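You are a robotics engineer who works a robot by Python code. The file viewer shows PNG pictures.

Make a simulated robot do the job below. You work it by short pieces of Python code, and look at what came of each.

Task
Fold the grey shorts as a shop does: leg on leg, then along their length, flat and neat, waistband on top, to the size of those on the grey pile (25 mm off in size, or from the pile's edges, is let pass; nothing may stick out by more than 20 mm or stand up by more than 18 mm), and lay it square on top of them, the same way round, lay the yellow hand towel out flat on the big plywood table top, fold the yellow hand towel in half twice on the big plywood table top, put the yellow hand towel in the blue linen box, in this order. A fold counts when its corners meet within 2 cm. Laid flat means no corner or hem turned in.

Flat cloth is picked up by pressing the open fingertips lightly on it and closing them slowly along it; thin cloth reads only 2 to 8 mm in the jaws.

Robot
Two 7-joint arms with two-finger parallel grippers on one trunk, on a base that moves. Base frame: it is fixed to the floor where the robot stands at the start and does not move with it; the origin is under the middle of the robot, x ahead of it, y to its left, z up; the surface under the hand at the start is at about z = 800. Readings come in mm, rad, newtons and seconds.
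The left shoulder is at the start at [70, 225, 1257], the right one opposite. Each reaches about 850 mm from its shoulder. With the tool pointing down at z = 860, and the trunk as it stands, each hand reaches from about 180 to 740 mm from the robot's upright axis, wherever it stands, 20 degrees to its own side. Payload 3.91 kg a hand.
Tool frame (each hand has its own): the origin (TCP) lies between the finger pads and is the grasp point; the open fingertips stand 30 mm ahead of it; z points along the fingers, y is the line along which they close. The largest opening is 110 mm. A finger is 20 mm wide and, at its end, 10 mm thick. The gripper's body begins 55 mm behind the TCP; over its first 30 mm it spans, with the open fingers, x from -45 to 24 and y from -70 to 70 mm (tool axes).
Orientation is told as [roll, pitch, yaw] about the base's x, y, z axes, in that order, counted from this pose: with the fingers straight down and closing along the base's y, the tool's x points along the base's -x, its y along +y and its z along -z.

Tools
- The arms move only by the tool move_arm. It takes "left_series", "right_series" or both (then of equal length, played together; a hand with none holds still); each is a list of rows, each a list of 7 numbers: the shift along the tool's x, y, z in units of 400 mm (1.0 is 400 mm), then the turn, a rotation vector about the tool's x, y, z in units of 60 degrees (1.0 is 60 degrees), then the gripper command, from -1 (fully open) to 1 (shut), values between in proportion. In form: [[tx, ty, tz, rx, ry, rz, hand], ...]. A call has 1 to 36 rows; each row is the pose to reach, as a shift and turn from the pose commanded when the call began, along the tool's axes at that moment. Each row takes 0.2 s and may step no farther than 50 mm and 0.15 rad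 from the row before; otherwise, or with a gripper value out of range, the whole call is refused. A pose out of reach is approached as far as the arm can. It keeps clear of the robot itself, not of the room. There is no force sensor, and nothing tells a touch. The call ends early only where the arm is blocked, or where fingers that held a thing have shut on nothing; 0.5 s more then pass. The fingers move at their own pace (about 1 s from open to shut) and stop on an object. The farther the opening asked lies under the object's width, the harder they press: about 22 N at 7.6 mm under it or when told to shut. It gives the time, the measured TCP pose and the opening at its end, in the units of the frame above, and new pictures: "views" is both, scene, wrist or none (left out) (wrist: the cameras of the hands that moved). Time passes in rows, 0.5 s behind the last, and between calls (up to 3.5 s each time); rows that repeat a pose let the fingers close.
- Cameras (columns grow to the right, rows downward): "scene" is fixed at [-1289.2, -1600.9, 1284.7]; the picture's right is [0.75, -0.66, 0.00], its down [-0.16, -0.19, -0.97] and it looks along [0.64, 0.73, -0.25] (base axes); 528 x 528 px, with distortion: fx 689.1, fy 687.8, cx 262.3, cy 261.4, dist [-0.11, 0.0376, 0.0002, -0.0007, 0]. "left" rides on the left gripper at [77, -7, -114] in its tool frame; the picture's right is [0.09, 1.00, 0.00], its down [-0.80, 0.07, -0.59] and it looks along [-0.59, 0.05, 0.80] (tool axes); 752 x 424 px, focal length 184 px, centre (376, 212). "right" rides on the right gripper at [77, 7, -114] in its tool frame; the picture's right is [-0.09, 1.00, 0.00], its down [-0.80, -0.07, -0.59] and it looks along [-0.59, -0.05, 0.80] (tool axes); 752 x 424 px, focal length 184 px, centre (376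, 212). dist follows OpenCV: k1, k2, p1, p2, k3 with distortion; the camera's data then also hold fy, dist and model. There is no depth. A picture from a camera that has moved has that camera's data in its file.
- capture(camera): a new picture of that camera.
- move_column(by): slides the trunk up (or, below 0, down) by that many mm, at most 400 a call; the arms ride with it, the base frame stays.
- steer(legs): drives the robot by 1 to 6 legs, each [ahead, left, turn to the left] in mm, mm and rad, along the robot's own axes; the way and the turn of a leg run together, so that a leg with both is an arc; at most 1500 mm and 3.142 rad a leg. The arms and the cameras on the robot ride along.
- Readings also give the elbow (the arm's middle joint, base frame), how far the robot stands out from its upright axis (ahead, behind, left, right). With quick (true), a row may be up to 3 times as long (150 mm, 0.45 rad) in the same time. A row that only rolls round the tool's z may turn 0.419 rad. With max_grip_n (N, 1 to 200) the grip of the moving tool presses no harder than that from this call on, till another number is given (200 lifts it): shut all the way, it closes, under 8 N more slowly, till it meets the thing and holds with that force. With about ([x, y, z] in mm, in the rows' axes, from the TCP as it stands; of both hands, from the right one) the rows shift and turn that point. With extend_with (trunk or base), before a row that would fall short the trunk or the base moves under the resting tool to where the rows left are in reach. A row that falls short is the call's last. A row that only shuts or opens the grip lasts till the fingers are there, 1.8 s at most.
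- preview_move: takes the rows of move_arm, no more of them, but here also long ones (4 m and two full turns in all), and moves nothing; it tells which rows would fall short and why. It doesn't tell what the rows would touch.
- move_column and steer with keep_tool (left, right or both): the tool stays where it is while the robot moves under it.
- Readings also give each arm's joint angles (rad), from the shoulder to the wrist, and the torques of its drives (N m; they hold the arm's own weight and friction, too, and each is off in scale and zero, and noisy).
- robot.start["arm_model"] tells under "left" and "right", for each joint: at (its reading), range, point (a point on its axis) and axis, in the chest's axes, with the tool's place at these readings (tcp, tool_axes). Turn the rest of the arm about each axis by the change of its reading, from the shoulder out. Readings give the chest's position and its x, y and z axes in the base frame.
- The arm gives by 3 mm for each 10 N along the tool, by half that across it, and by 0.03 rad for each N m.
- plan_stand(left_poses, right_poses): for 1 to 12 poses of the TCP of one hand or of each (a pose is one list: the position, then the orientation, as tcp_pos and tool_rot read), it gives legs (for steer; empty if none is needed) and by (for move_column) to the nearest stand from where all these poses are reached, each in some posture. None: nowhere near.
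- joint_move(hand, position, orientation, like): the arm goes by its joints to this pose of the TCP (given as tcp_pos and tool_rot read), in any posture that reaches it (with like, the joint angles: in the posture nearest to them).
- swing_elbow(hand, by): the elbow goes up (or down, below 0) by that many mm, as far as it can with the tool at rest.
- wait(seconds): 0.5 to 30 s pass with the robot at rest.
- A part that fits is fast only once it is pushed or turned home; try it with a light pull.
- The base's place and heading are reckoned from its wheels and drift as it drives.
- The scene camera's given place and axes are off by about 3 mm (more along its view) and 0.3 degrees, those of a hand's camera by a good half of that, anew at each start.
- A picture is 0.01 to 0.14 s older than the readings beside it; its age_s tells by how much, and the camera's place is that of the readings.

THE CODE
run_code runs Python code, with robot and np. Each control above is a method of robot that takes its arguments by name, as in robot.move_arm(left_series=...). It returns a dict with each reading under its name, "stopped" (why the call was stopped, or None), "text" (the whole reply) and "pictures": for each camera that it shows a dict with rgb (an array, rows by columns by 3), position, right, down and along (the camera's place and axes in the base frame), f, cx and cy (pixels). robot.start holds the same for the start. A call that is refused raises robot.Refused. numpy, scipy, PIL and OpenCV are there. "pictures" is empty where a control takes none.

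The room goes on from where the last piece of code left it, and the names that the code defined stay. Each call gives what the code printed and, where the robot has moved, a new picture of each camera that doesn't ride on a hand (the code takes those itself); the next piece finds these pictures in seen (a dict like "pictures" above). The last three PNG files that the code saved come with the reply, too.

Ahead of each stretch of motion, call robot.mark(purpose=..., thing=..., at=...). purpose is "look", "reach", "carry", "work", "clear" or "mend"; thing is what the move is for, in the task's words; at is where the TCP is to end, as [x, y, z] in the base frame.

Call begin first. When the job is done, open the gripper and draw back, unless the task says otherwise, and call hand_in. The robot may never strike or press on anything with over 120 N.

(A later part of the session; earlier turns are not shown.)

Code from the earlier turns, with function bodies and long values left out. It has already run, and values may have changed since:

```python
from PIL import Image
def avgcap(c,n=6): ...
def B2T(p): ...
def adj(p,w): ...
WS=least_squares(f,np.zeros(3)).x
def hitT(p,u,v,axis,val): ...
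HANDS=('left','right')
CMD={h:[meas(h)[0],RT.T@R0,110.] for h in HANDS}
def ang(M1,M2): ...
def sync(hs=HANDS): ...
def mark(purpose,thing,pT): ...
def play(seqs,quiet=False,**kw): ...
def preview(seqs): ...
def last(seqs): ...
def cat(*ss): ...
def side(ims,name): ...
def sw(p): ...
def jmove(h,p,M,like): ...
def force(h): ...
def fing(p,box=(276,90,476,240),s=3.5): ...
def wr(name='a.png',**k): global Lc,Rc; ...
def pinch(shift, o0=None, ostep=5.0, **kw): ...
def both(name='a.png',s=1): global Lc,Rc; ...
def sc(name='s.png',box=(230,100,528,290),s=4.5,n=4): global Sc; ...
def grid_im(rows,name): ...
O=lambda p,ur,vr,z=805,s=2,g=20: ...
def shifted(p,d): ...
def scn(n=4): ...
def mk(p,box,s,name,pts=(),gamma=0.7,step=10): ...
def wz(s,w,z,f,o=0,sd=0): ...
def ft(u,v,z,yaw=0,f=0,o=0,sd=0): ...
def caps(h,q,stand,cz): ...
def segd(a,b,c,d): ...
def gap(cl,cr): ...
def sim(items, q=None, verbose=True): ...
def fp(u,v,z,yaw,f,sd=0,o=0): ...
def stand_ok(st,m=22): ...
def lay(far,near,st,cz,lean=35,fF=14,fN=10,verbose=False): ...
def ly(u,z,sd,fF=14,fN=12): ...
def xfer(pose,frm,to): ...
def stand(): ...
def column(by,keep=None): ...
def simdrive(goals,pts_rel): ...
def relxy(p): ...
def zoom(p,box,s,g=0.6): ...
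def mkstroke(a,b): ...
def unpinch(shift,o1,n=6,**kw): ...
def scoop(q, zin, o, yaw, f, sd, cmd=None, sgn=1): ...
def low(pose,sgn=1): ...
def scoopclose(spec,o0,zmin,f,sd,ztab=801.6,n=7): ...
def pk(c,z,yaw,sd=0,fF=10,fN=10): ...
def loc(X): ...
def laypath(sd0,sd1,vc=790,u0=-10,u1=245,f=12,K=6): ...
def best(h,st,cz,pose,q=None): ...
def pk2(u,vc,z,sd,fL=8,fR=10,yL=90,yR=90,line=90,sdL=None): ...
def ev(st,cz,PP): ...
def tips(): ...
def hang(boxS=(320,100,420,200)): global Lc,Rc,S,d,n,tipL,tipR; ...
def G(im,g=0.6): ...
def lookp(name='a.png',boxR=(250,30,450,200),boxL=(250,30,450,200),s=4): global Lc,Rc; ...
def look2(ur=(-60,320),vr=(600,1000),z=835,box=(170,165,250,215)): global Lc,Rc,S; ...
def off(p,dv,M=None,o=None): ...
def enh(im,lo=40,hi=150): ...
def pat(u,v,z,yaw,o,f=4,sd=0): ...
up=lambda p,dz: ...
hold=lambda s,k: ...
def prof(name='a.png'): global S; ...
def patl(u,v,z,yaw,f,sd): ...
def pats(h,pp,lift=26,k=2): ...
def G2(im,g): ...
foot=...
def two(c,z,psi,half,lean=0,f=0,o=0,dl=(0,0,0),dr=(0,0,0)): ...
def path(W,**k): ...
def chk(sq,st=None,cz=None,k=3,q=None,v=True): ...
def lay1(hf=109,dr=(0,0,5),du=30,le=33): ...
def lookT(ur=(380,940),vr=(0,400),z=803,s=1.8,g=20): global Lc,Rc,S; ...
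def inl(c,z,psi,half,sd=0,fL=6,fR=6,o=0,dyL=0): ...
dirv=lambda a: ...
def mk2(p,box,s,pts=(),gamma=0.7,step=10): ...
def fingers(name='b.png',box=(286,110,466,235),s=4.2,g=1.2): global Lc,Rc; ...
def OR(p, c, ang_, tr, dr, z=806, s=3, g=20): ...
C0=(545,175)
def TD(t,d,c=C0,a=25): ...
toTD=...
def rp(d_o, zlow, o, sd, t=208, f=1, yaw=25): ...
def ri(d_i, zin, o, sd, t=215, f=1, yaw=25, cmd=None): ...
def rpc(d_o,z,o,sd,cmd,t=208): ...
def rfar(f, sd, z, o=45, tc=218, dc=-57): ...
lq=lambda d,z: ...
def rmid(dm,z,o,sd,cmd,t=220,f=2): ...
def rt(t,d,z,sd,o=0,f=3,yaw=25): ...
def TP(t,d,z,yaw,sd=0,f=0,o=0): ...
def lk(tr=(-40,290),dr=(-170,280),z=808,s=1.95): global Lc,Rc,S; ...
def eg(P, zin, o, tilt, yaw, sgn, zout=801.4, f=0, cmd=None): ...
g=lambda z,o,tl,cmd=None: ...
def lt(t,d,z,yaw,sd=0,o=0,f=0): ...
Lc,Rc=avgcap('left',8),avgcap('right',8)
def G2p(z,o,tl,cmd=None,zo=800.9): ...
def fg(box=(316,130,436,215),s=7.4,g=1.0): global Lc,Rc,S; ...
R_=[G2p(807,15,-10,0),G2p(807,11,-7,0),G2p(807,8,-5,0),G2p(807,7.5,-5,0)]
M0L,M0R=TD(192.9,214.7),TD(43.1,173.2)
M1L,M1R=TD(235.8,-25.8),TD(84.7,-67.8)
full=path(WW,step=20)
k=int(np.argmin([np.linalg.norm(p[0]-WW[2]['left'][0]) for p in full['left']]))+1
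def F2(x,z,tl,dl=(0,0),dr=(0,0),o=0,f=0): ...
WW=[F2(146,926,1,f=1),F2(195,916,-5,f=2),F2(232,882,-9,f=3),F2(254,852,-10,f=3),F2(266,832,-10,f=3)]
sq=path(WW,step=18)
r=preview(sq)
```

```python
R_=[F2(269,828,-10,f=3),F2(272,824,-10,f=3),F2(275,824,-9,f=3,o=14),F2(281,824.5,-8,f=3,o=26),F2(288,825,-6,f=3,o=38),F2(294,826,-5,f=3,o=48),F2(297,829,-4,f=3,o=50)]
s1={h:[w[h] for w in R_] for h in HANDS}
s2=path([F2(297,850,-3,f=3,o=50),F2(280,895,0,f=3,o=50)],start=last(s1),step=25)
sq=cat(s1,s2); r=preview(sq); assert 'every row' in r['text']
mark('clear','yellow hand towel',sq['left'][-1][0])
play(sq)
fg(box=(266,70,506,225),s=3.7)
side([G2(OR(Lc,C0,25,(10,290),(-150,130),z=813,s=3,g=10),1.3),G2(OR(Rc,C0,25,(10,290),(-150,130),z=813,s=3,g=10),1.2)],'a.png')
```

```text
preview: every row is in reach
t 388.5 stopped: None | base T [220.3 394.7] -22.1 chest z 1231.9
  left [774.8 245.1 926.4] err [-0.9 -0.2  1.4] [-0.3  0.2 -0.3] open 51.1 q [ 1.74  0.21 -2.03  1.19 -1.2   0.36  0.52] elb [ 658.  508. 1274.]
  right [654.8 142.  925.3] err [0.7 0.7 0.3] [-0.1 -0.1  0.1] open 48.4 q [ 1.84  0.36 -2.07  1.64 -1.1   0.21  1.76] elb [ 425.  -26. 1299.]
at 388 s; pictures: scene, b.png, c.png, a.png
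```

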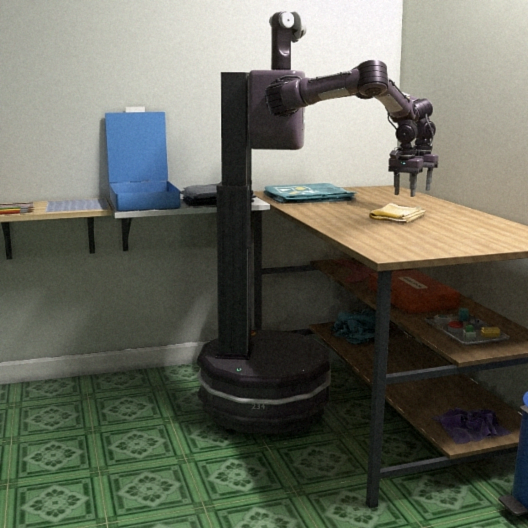

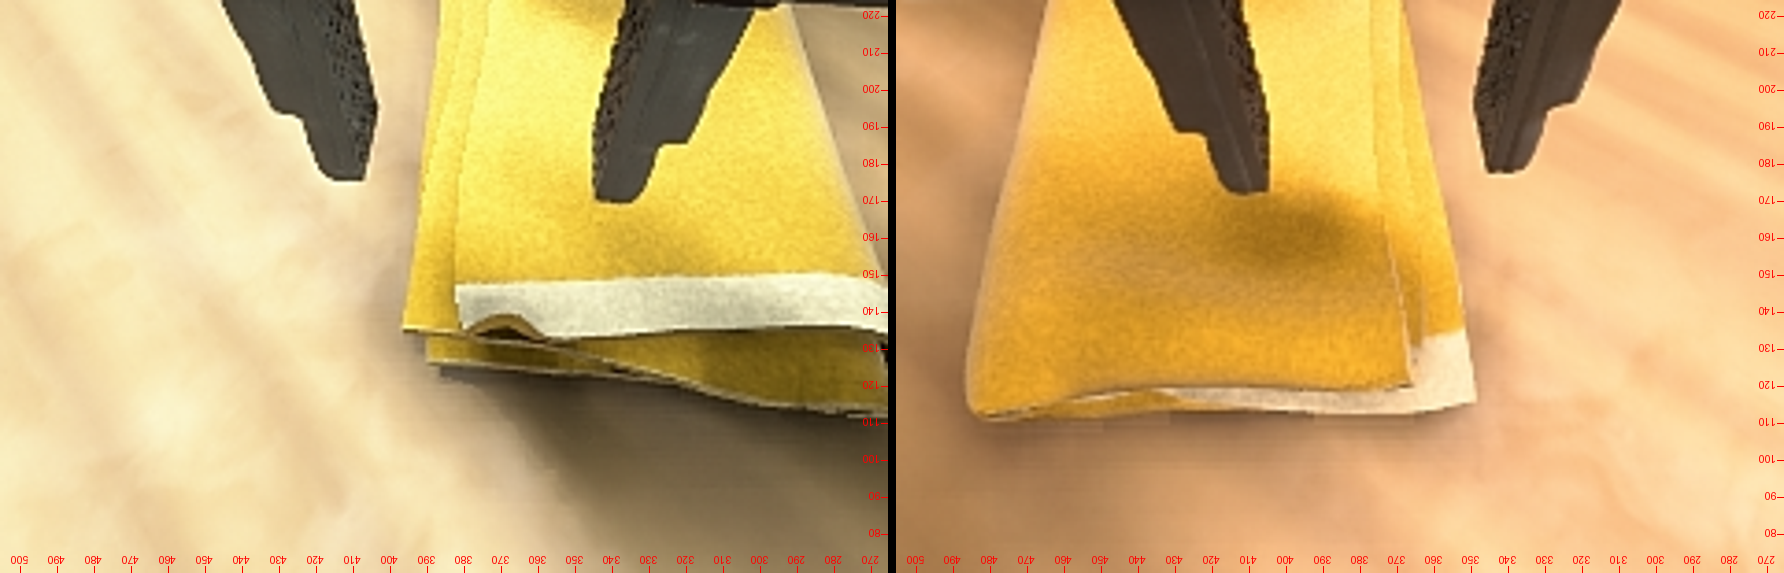

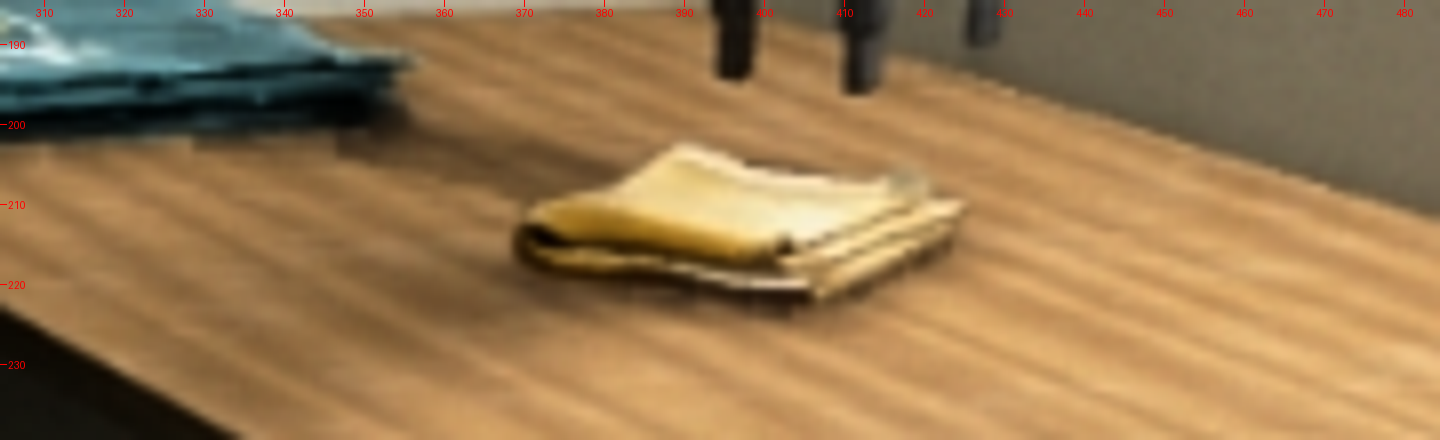

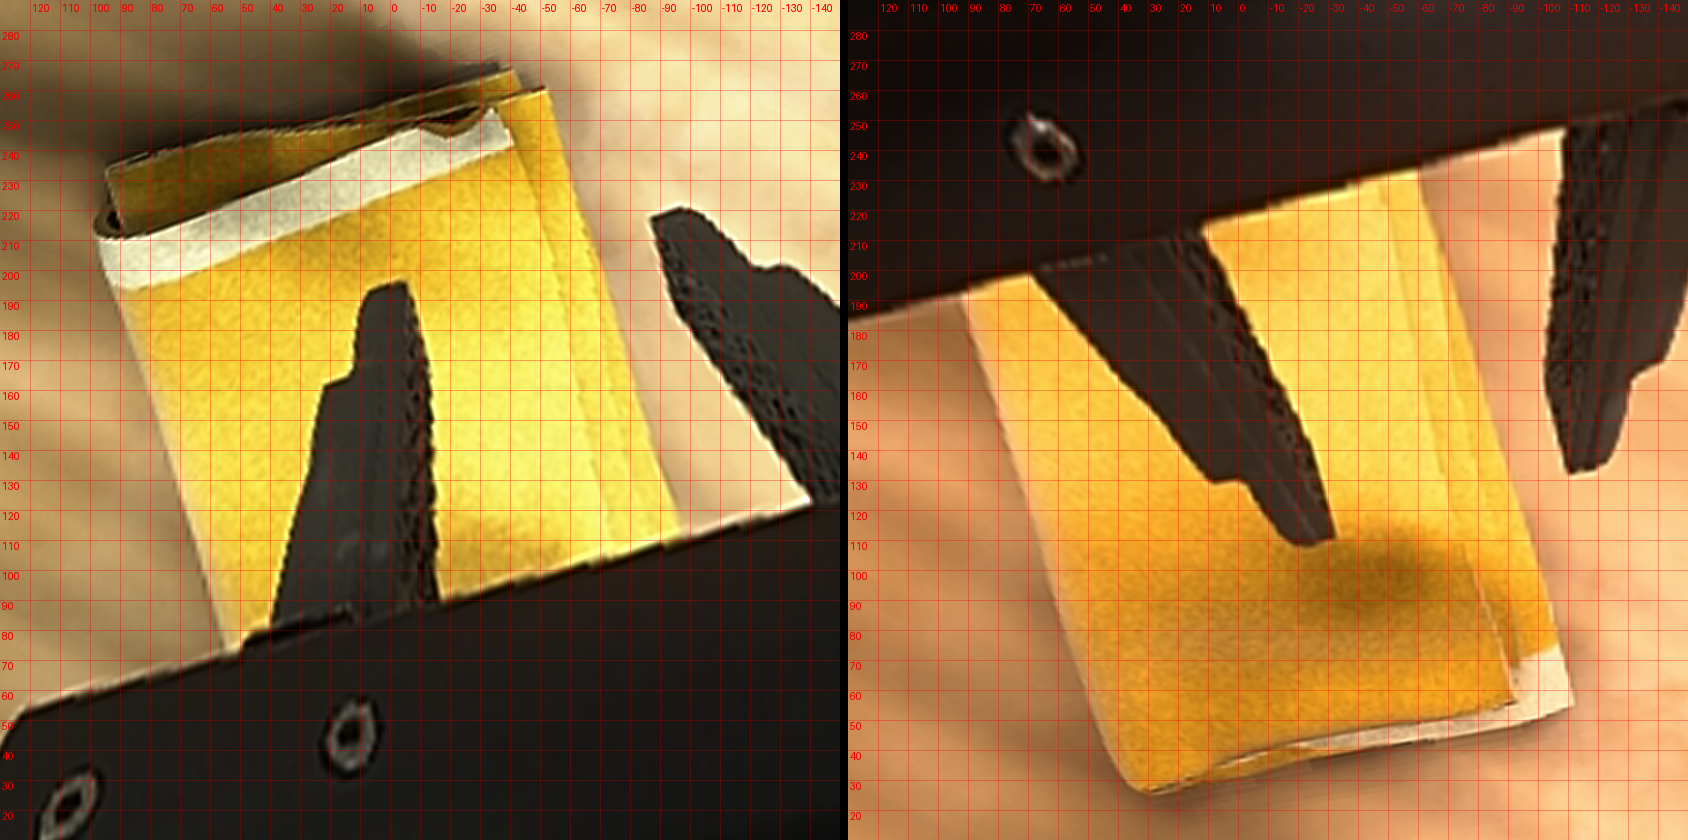

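```python
Lc,Rc=avgcap('left',16),avgcap('right',16)
side([mk2(Lc,(340,112,410,162),13,gamma=0.8,step=5).rotate(180),mk2(Rc,(335,105,405,155),13,gamma=0.9,step=5).rotate(180)],'a.png')
print('camL',toTD(B2T(Lc['position'])[:2]),B2T(Lc['position'])[2],'camR',toTD(B2T(Rc['position'])[:2]),B2T(Rc['position'])[2])
S=shifted(adj(avgcap('scene',16),WS),np.array([20,5,0.])); mk(S,(362,196,432,228),22,'c.png',gamma=1.5)
```

```text
camL [317.21628483  -6.41448054] 1035.8 camR [  3.56904116 -91.11994988] 1036.0
at 388 s; pictures: a.png, c.png
```

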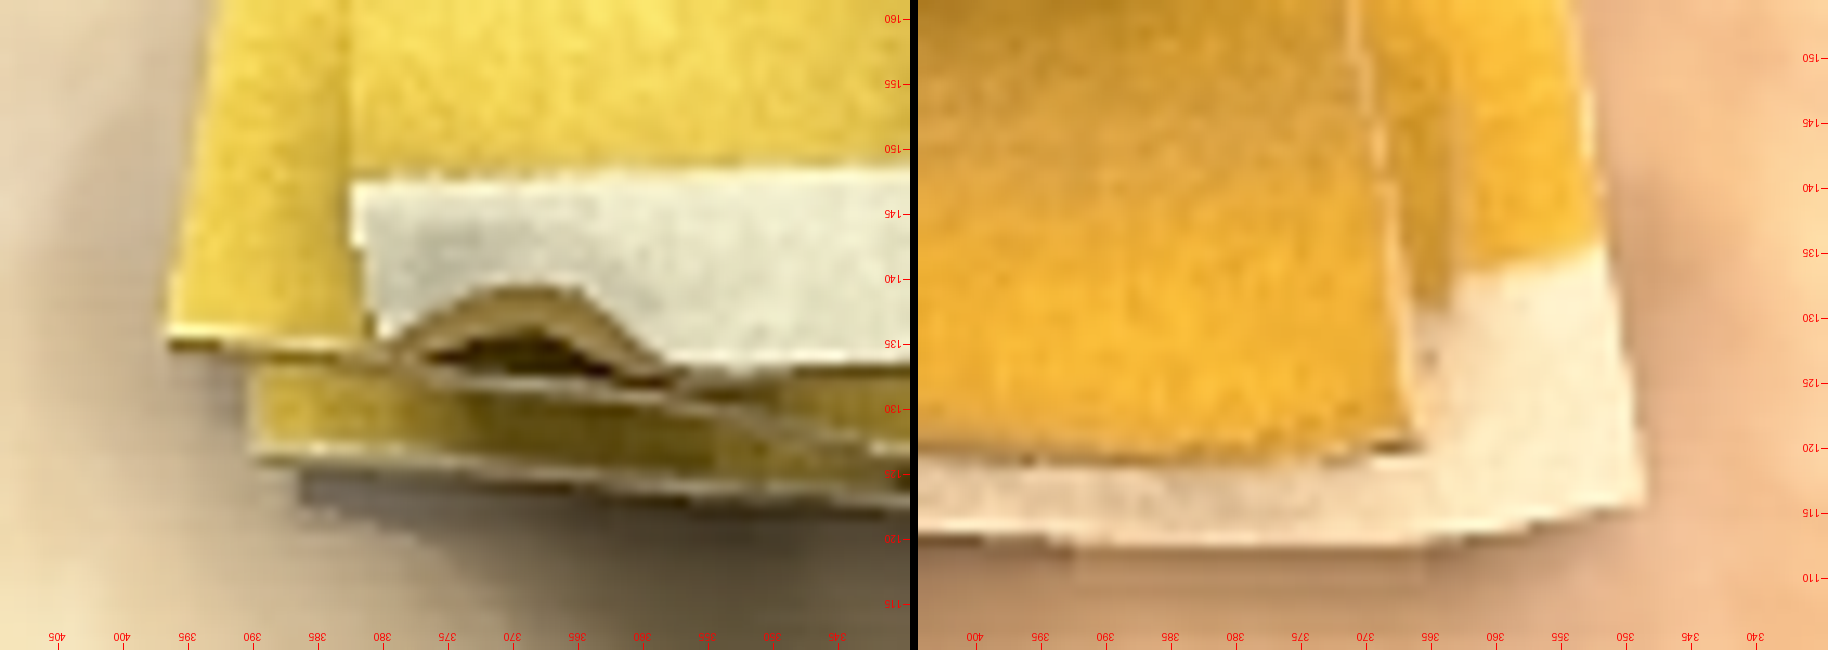

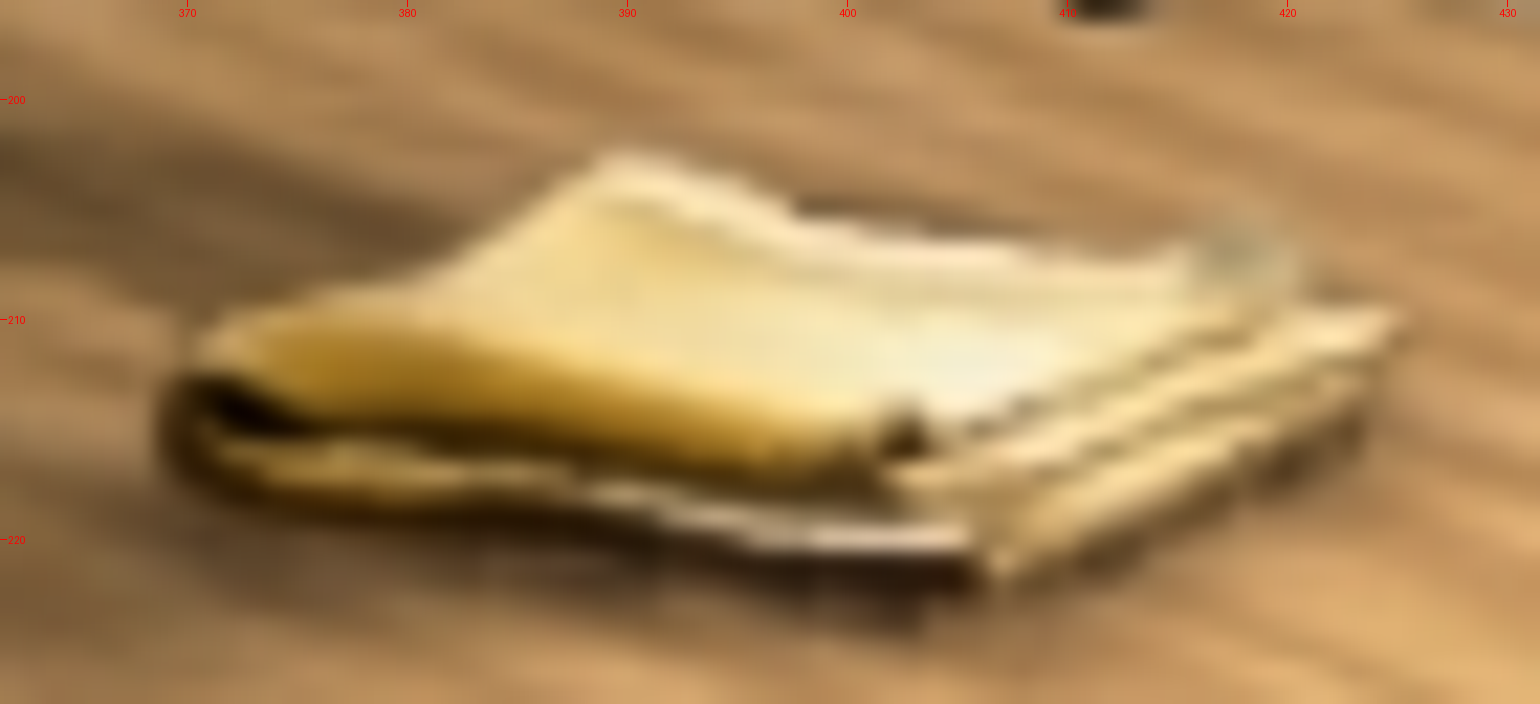

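```python
for n,px,z in [('LR',(386.3,123),803),('TR',(390.3,126.5),808),('TL',(396.7,135.7),815),('LL',(380,135.3),816),('archtop',(369,139.5),830),('archfoot',(358,133),818)]:
    print(n,toTD(hitT(Lc,*px,2,z)[:2]).round(1))
for n,px,z in [('base',(348.5,116),810),('upper',(366,120),820),('LLedge',(369,145),822),('TLedge',(363,145),814),('baseedge',(353.5,145),810)]:
    print(n,toTD(hitT(Rc,*px,2,z)[:2]).round(1))
hv={'left':TP(232,-22,846,220,0,f=0,o=26),'right':eg(TD(83,-58),848,38,6,40,-1*-1,800)}
print(hv['right'][1][:,1],hv['right'][1][:,2])
sq=path([hv],step=22); r=preview(sq); assert 'every row' in r['text']
mark('mend','yellow hand towel: even out the second fold',hv['right'][0])
play(sq)
Lc,Rc=avgcap('left',16),avgcap('right',16)
side([mk2(Lc,(335,115,435,185),9,gamma=0.7,step=5).rotate(180),mk2(Rc,(325,115,425,185),9,gamma=0.8,step=5).rotate(180)],'b.png')
side([G2(OR(Lc,C0,25,(170,290),(-90,50),z=816,s=6,g=10),1.0),G2(OR(Rc,C0,25,(20,140),(-140,0),z=816,s=6,g=10),1.1)],'a.png')
```

```text
LR [266.7 -36.9]
TR [265.9 -42. ]
TL [260.7 -51.8]
LL [254.9 -33.3]
archtop [250.6 -21.8]
archfoot [249.4  -8.7]
base [  55.8 -112.5]
upper [ 54.2 -92.7]
LLedge [ 79.4 -85.6]
TLedge [ 83.5 -92.5]
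baseedge [  87.  -103.9]
[-0.63926635  0.76184797  0.10452846] [-0.0671896   0.08007345 -0.9945219 ]
preview: every row is in reach
t 389.6 stopped: None | base T [220.3 394.7] -22.1 chest z 1231.9
  left [763.  252.6 876.8] err [-1.6 -0.5  0.8] [-0.2 -0.2 -0.3] open 26.2 q [ 1.66  0.2  -2.06  1.23 -1.14  0.23  0.56] elb [ 660.  506. 1250.]
  right [659.4 141.5 876.4] err [0.5 0.9 0.6] [-0.2  0.1 -0.1] open 38.4 q [ 1.72  0.27 -2.11  1.44 -1.09  0.3   1.67] elb [ 446.   -9. 1265.]
at 390 s; pictures: scene, b.png, a.png
```

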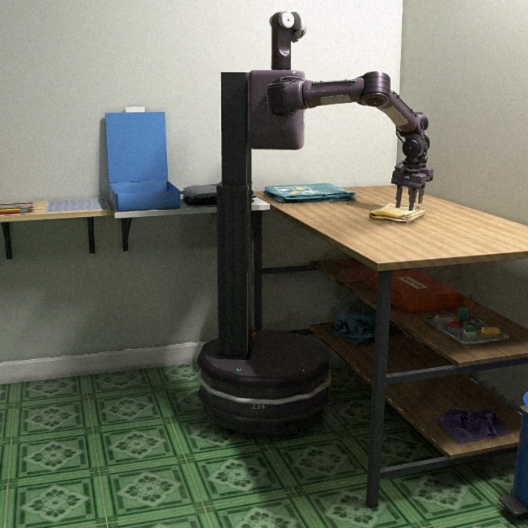

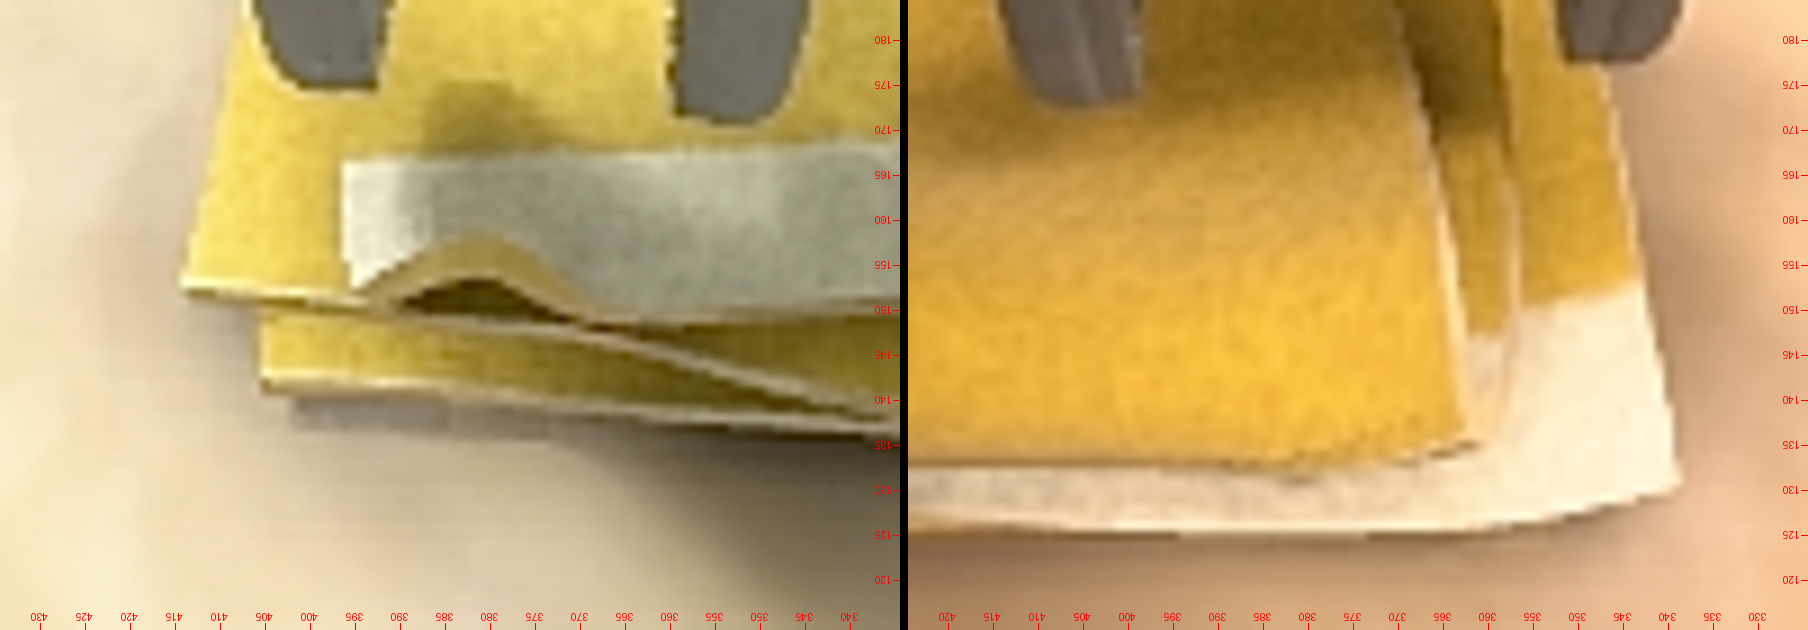

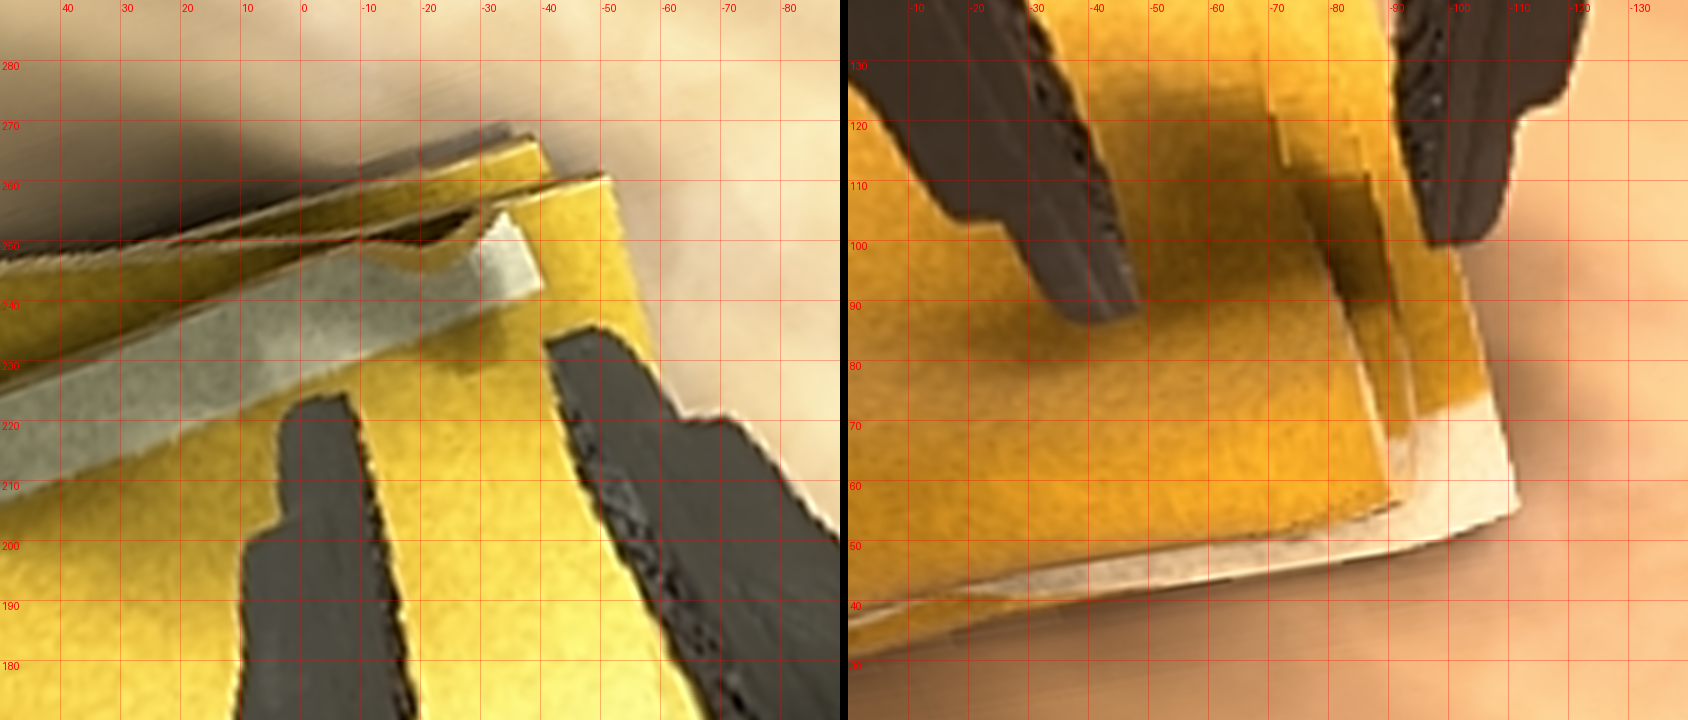

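```python
nI=dirv(128)
ELf,ERf=TD(229,-59.3),TD(89,-90.5)
PLf,PRf=ELf+32*nI,ERf+31*nI
def G2p(z,o,tl,cmd=None,zo=810.8):
    return {'left':eg(PLf,z,o+1,tl,218,-1,zo,f=1.5,cmd=None if cmd is None else (cmd+1 if cmd>0 else 0)),'right':eg(PRf,z,o,tl,38,1,zo,f=1.5,cmd=cmd)}
sync()
zi=815.6
s1=path([G2p(832,40,5.5),G2p(zi,40,5.5)],step=20,times=[2,2],n=5)
R_=[G2p(zi,39,5.6,33),G2p(zi,35,6,30),G2p(zi,31.5,6.5,27),G2p(zi,28.5,4,27),G2p(zi,27,-2,24),G2p(zi,25.5,-8,21),G2p(zi,22.5,-13,18),G2p(zi,19.5,-15,18),G2p(zi,18,-15,18)]
s2={h:[w[h] for w in R_] for h in HANDS}
sq=cat(s1,s2); r=preview(sq); assert 'every row' in r['text']; print(chk(sq,k=3,v=False)[:3])
for p in s2['right']: print([(np.round((x[:2]-ERf)@nI,1).item(),x[2].round(1).item()) for x in foot(p)[4:]])
mark('mend','yellow hand towel: even out the second fold',sq['right'][-1][0])
play(sq,max_grip_n=10)
fg(box=(306,115,446,215),s=6.3)
```

```text
preview: every row is in reach
(np.float64(0.3), 24, 344)
[(-14.8, 811.1), (-4.8, 812.1), (28.0, 815.3), (38.0, 816.3)]
[(-11.2, 811.2), (-1.3, 812.2), (28.5, 815.3), (38.5, 816.4)]
[(-8.0, 811.2), (2.0, 812.3), (28.8, 815.3), (38.7, 816.5)]
[(-6.6, 813.0), (3.3, 813.7), (30.3, 815.5), (40.2, 816.2)]
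[(-4.5, 817.2), (5.5, 816.8), (29.5, 816.0), (39.5, 815.7)]
[(-2.0, 821.6), (7.9, 820.2), (28.7, 817.3), (38.6, 815.9)]
[(1.5, 824.7), (11.2, 822.4), (28.7, 818.4), (38.5, 816.1)]
[(3.2, 825.6), (12.8, 823.0), (30.2, 818.4), (39.9, 815.8)]
[(3.9, 825.4), (13.5, 822.8), (30.9, 818.2), (40.6, 815.6)]
t 392.6 stopped: None | base T [220.3 394.7] -22.1 chest z 1232.8
  left [759.9 242.2 850.4] err [ 0.5 -0.5  0.5] [0.1 0.  0.2] open 18.0 q [ 1.61  0.36 -2.05  1.45 -0.87 -0.04  0.58] elb [ 668.  553. 1235.]
  right [645.4 153.4 849.9] err [ 0.6 -0.4  0.2] [0.2 0.1 0.1] open 17.2 q [ 1.7   0.21 -2.16  1.66 -1.07 -0.17  1.95] elb [ 456.    7. 1262.]
at 393 s; pictures: scene, b.png, c.png
```

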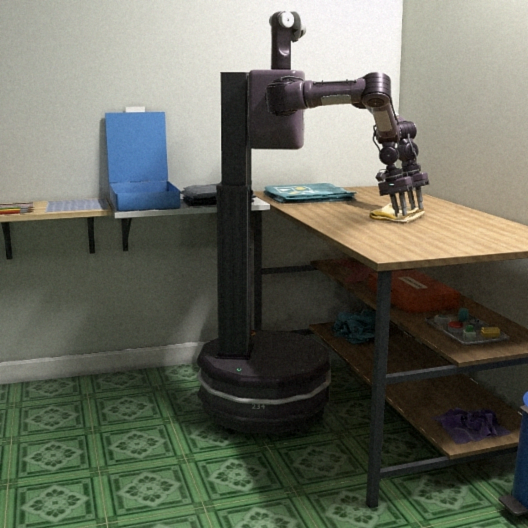

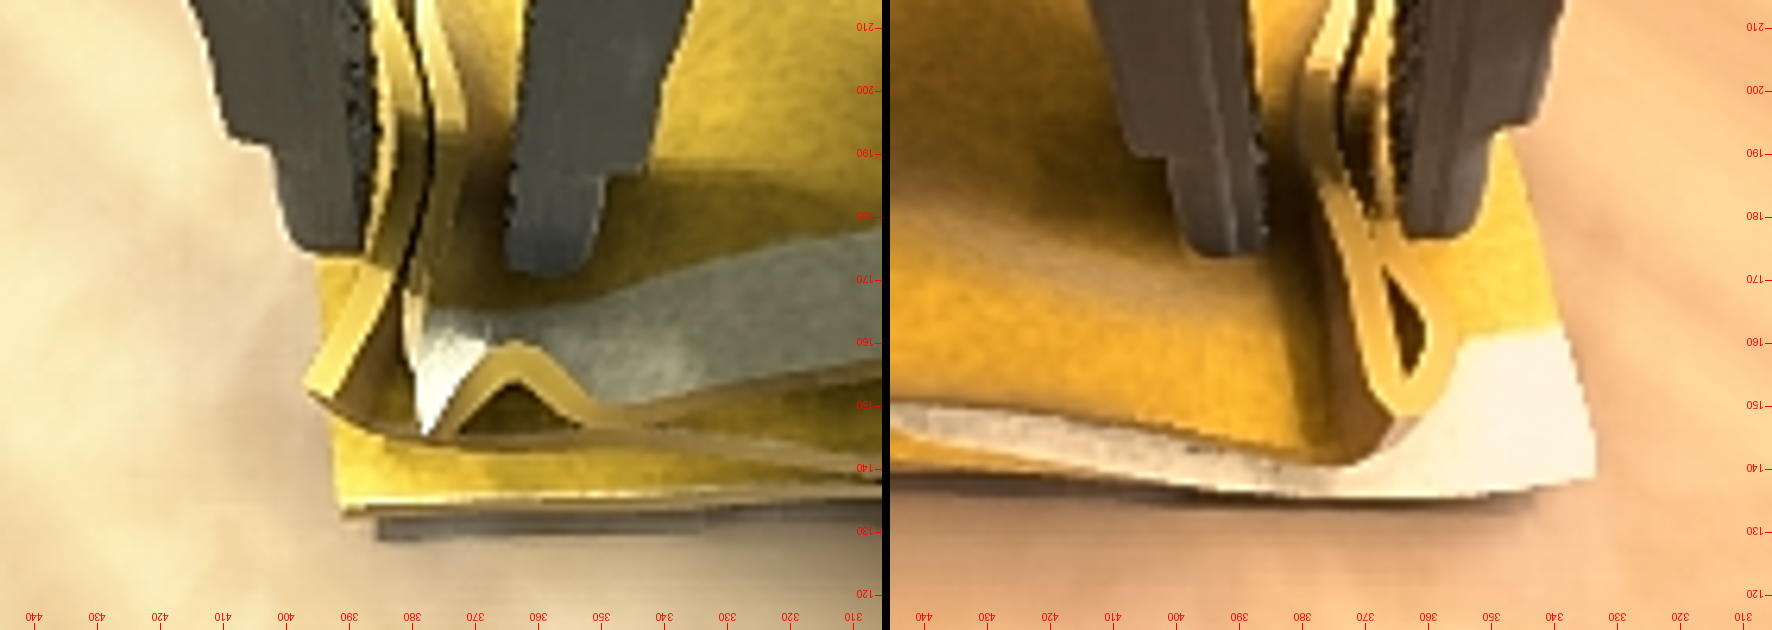

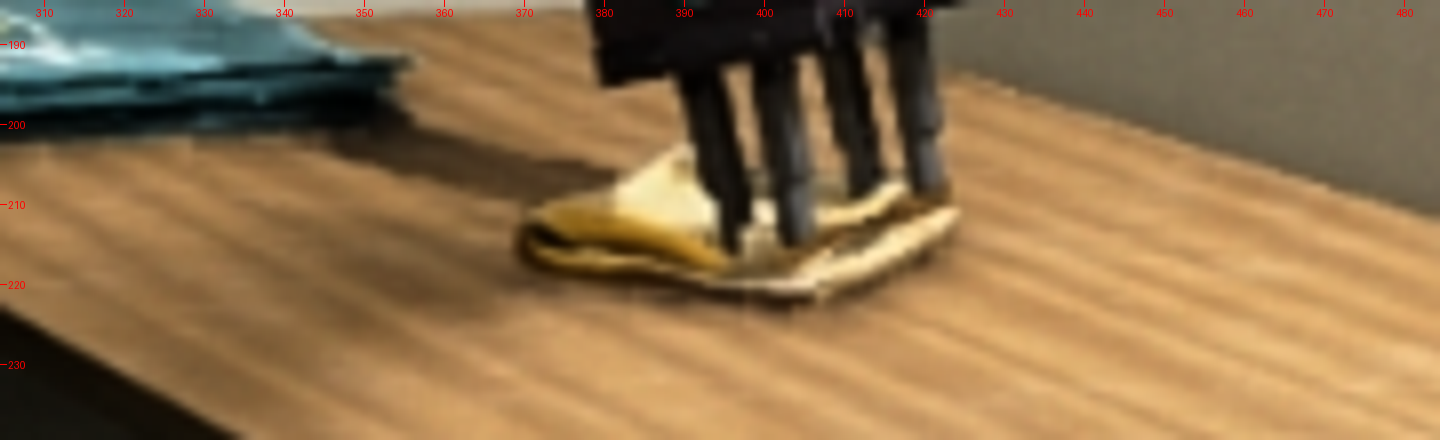

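```python
R_=[G2p(zi,16,-11,0),G2p(zi,12,-8,0),G2p(zi,9,-6,0),G2p(zi,8,-6,0)]
play({h:[w[h] for w in R_] for h in HANDS},max_grip_n=10)
print([ (toTD(t[:2]).round(1),t[2].round(1)) for t in tips()])
fg(box=(306,115,446,215),s=6.3)
```

```text
t 393.9 stopped: None | base T [220.3 394.7] -22.1 chest z 1232.8
  left [759.2 242.7 847.5] err [-0.1 -0.   0.3] [-0.2 -0.   0. ] open 5.9 q [ 1.6   0.25 -2.06  1.29 -1.    0.12  0.56] elb [ 663.  519. 1233.]
  right [645.  153.3 847.4] err [ 0.3 -0.6  0.3] [ 0.2 -0.2  0.1] open 5.0 q [ 1.68  0.27 -2.13  1.61 -1.04 -0.02  1.85] elb [ 447.   -8. 1256.]
[(array([222.8, -32.5]), np.float64(817.4)), (array([ 82.9, -64.2]), np.float64(817.3))]
at 394 s; pictures: scene, b.png, c.png
```

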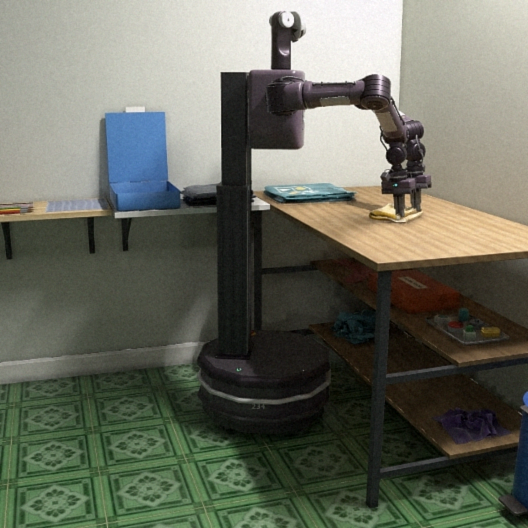

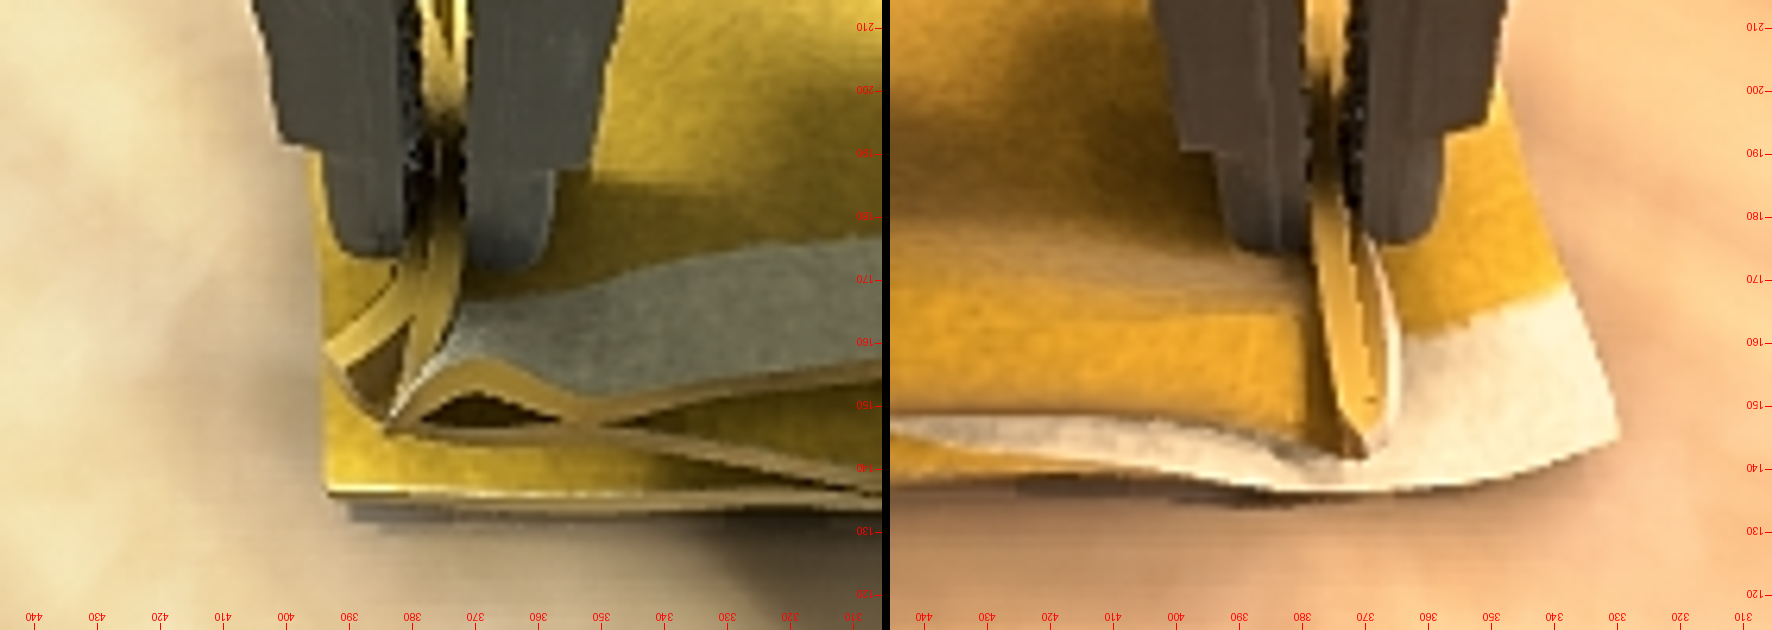

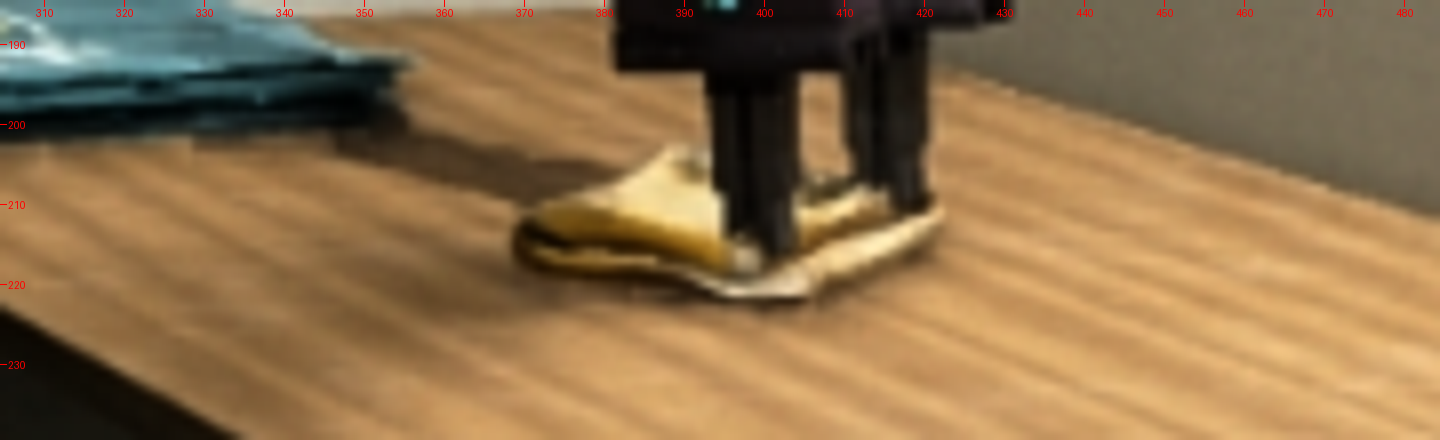

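```python
NL0,NR0=TD(222.8,-32.5),TD(82.9,-64.2); ef=dirv(308); et=dirv(38)
def F3(xl,xr,z,tl,tL=0,tR=0,o=0,f=2,dy=0):
    return {'left':fp(*(NL0+xl*ef+tL*et),z,218+dy,f,tl,o),'right':fp(*(NR0+xr*ef+tR*et),z,38+dy,f,-tl,o)}
print(np.degrees(ang(F3(0,0,817.4,6,f=1.5)['left'][1],CMD['left'][1])),np.degrees(ang(F3(0,0,817.4,6,f=1.5)['right'][1],CMD['right'][1])))
WW=[F3(-4,-4,829,3),F3(-24,-22,856,-2),F3(-58,-48,892,-5,2,2,dy=1)]
sq=path(WW,step=18); r=preview(sq); assert 'every row' in r['text']; print(chk(sq,k=3,v=False)[:3])
mark('mend','yellow hand towel: lay the second fold anew',WW[-1]['right'][0])
play(sq,max_grip_n=10)
fg(box=(266,70,506,225),s=3.7)
side([G2(OR(Lc,C0,25,(10,290),(-150,130),z=808,s=3,g=10),1.3),G2(OR(Rc,C0,25,(10,290),(-150,130),z=810,s=3,g=10),1.2)],'a.png')
```

```text
0.0 0.0
preview: every row is in reach
(np.float64(0.35), 45, 344)
t 396.1 stopped: None | base T [220.3 394.7] -22.1 chest z 1232.0
  left [729.6 284.8 922. ] err [ 0.6 -0.4  0.1] [-0.4 -0.   0. ] open 5.4 q [ 1.75  0.31 -2.    1.42 -1.28  0.3   0.6 ] elb [ 663.  539. 1276.]
  right [620.2 187.4 921.9] err [ 0.1 -0.8  0. ] [ 0.1  0.1 -0. ] open 5.4 q [ 1.79  0.35 -2.    1.72 -1.13  0.22  1.88] elb [ 430.  -24. 1288.]
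at 396 s; pictures: scene, b.png, c.png, a.png
```

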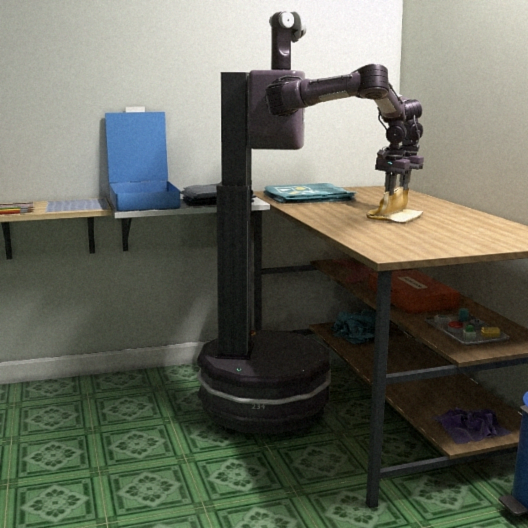

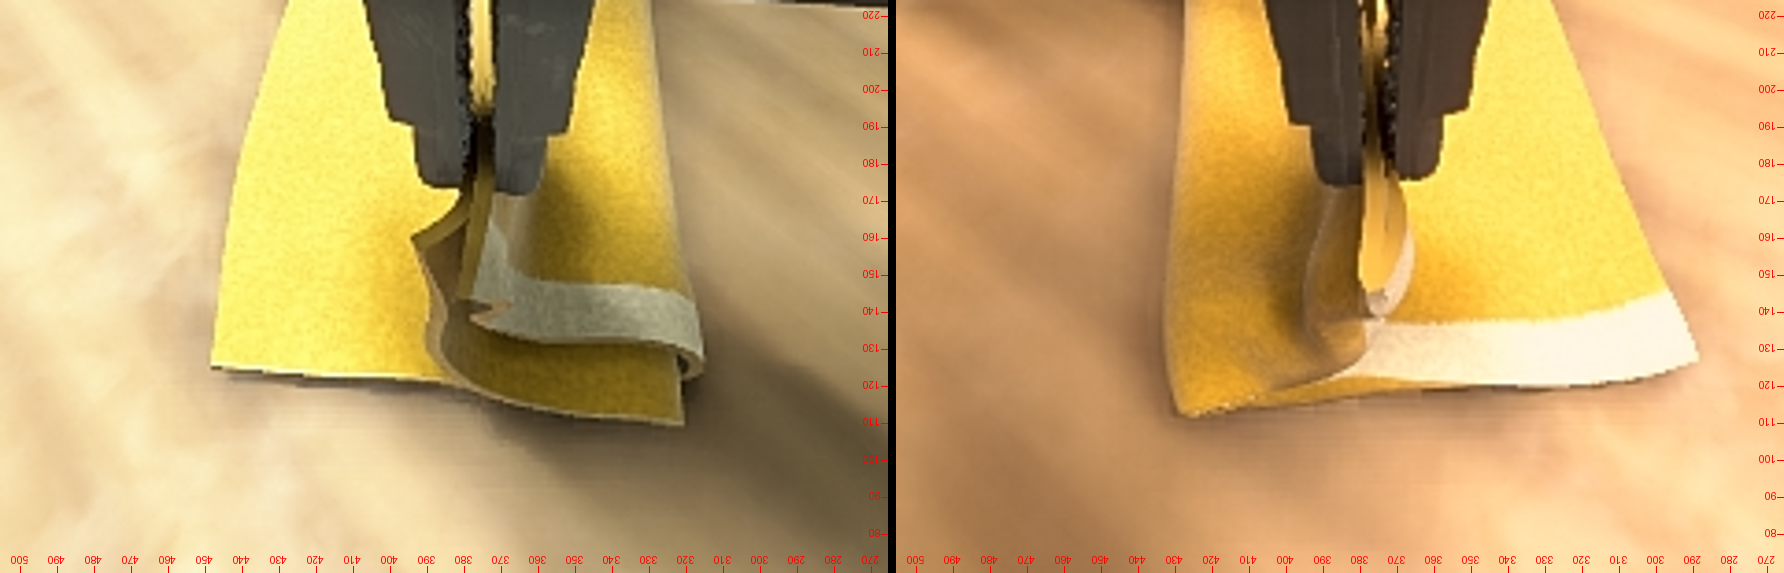

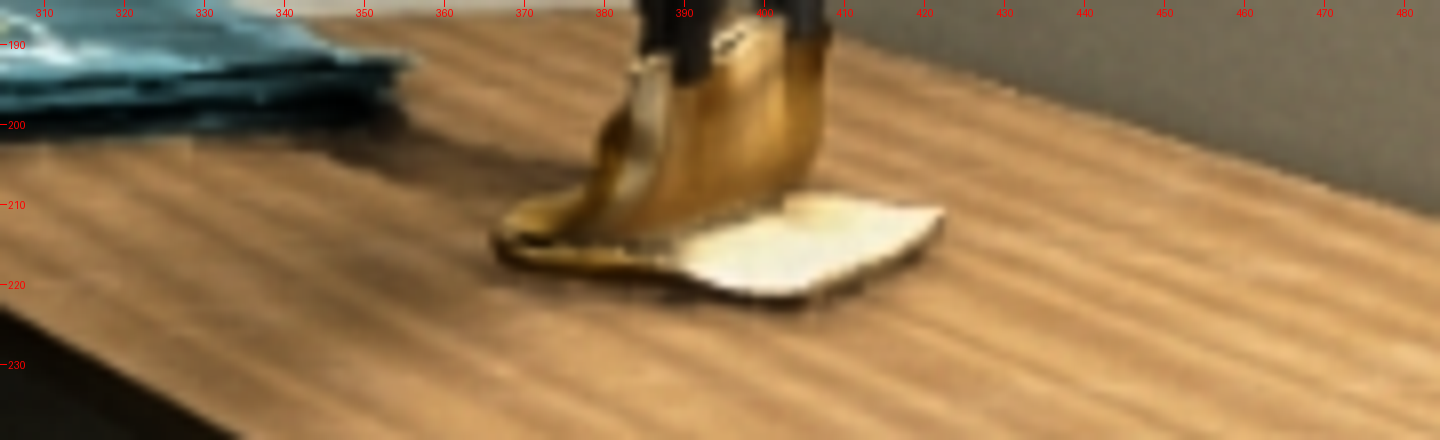

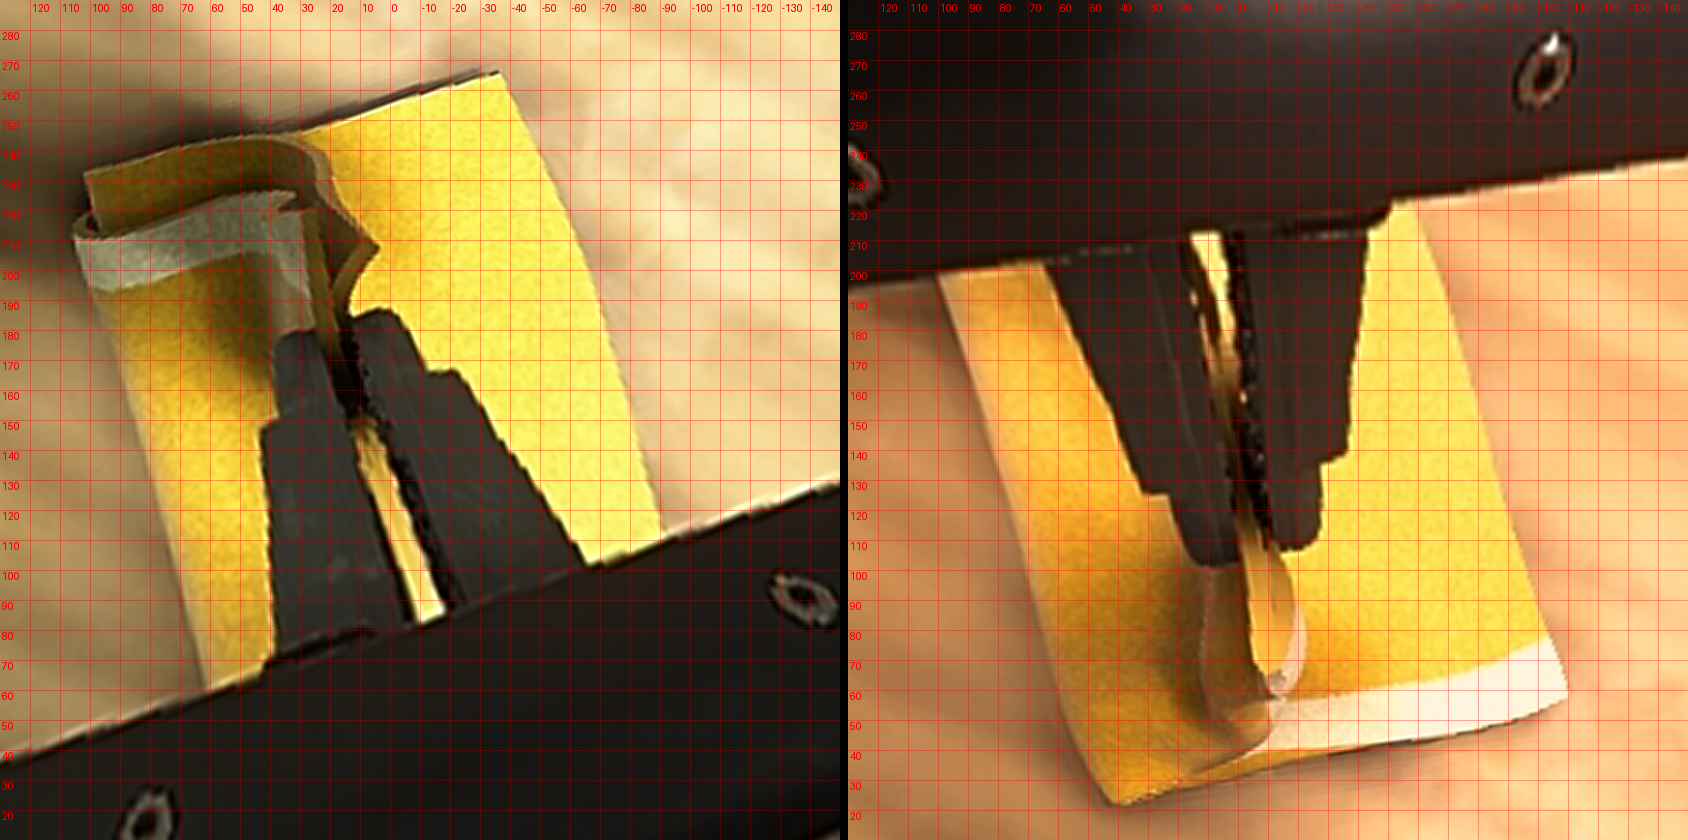

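```python
XL,XR=-11,20
def F4(dx,z,tl,o=0,f=2,dxl=0,dxr=0): return F3(XL+dx+dxl,XR+dx+dxr,z,tl,6,3,o=o,f=f,dy=8)
WW=[F3(-84,-66,925,-3,4,2.5,dy=5),F4(-92,940,-4),F4(-66,920,-6),F4(-39,884,-9),F4(-18,852,-10),F4(-6,832,-10)]
sq=path(WW,step=18); r=preview(sq); assert 'every row' in r['text']; print(chk(sq,k=3,v=False)[:3],len(sq['left']))
mark('mend','yellow hand towel: lay the second fold anew',WW[-1]['right'][0])
play(sq,max_grip_n=10)
fg(box=(266,90,486,225),s=4.0)
side([G2(OR(Lc,C0,25,(150,290),(-90,130),z=809,s=4,g=10),1.3),G2(OR(Rc,C0,25,(10,150),(-150,70),z=810,s=4,g=10),1.2)],'a.png')
print([ (toTD(t[:2]).round(1),t[2].round(1)) for t in tips()])
```

```text
preview: every row is in reach
(np.float64(0.29), 31, 344) 14
t 399.3 stopped: None | base T [220.3 394.7] -22.1 chest z 1232.1
  left [759.7 252.5 861.3] err [ 0.3 -1.4 -0.2] [-0.1  0.2  0.1] open 5.4 q [ 1.64  0.02 -2.22  0.96 -1.18  0.55  0.59] elb [ 643.  456. 1242.]
  right [662.1 138.2 860.6] err [ 0.9 -0.1 -0.9] [ 0.2 -0.1  0.3] open 5.4 q [ 1.68  0.27 -2.13  1.37 -1.03  0.38  1.51] elb [ 446.   -9. 1255.]
[(array([224.8, -14.6]), np.float64(832.0)), (array([ 89. , -77.2]), np.float64(832.0))]
at 399 s; pictures: scene, b.png, c.png, a.png
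```

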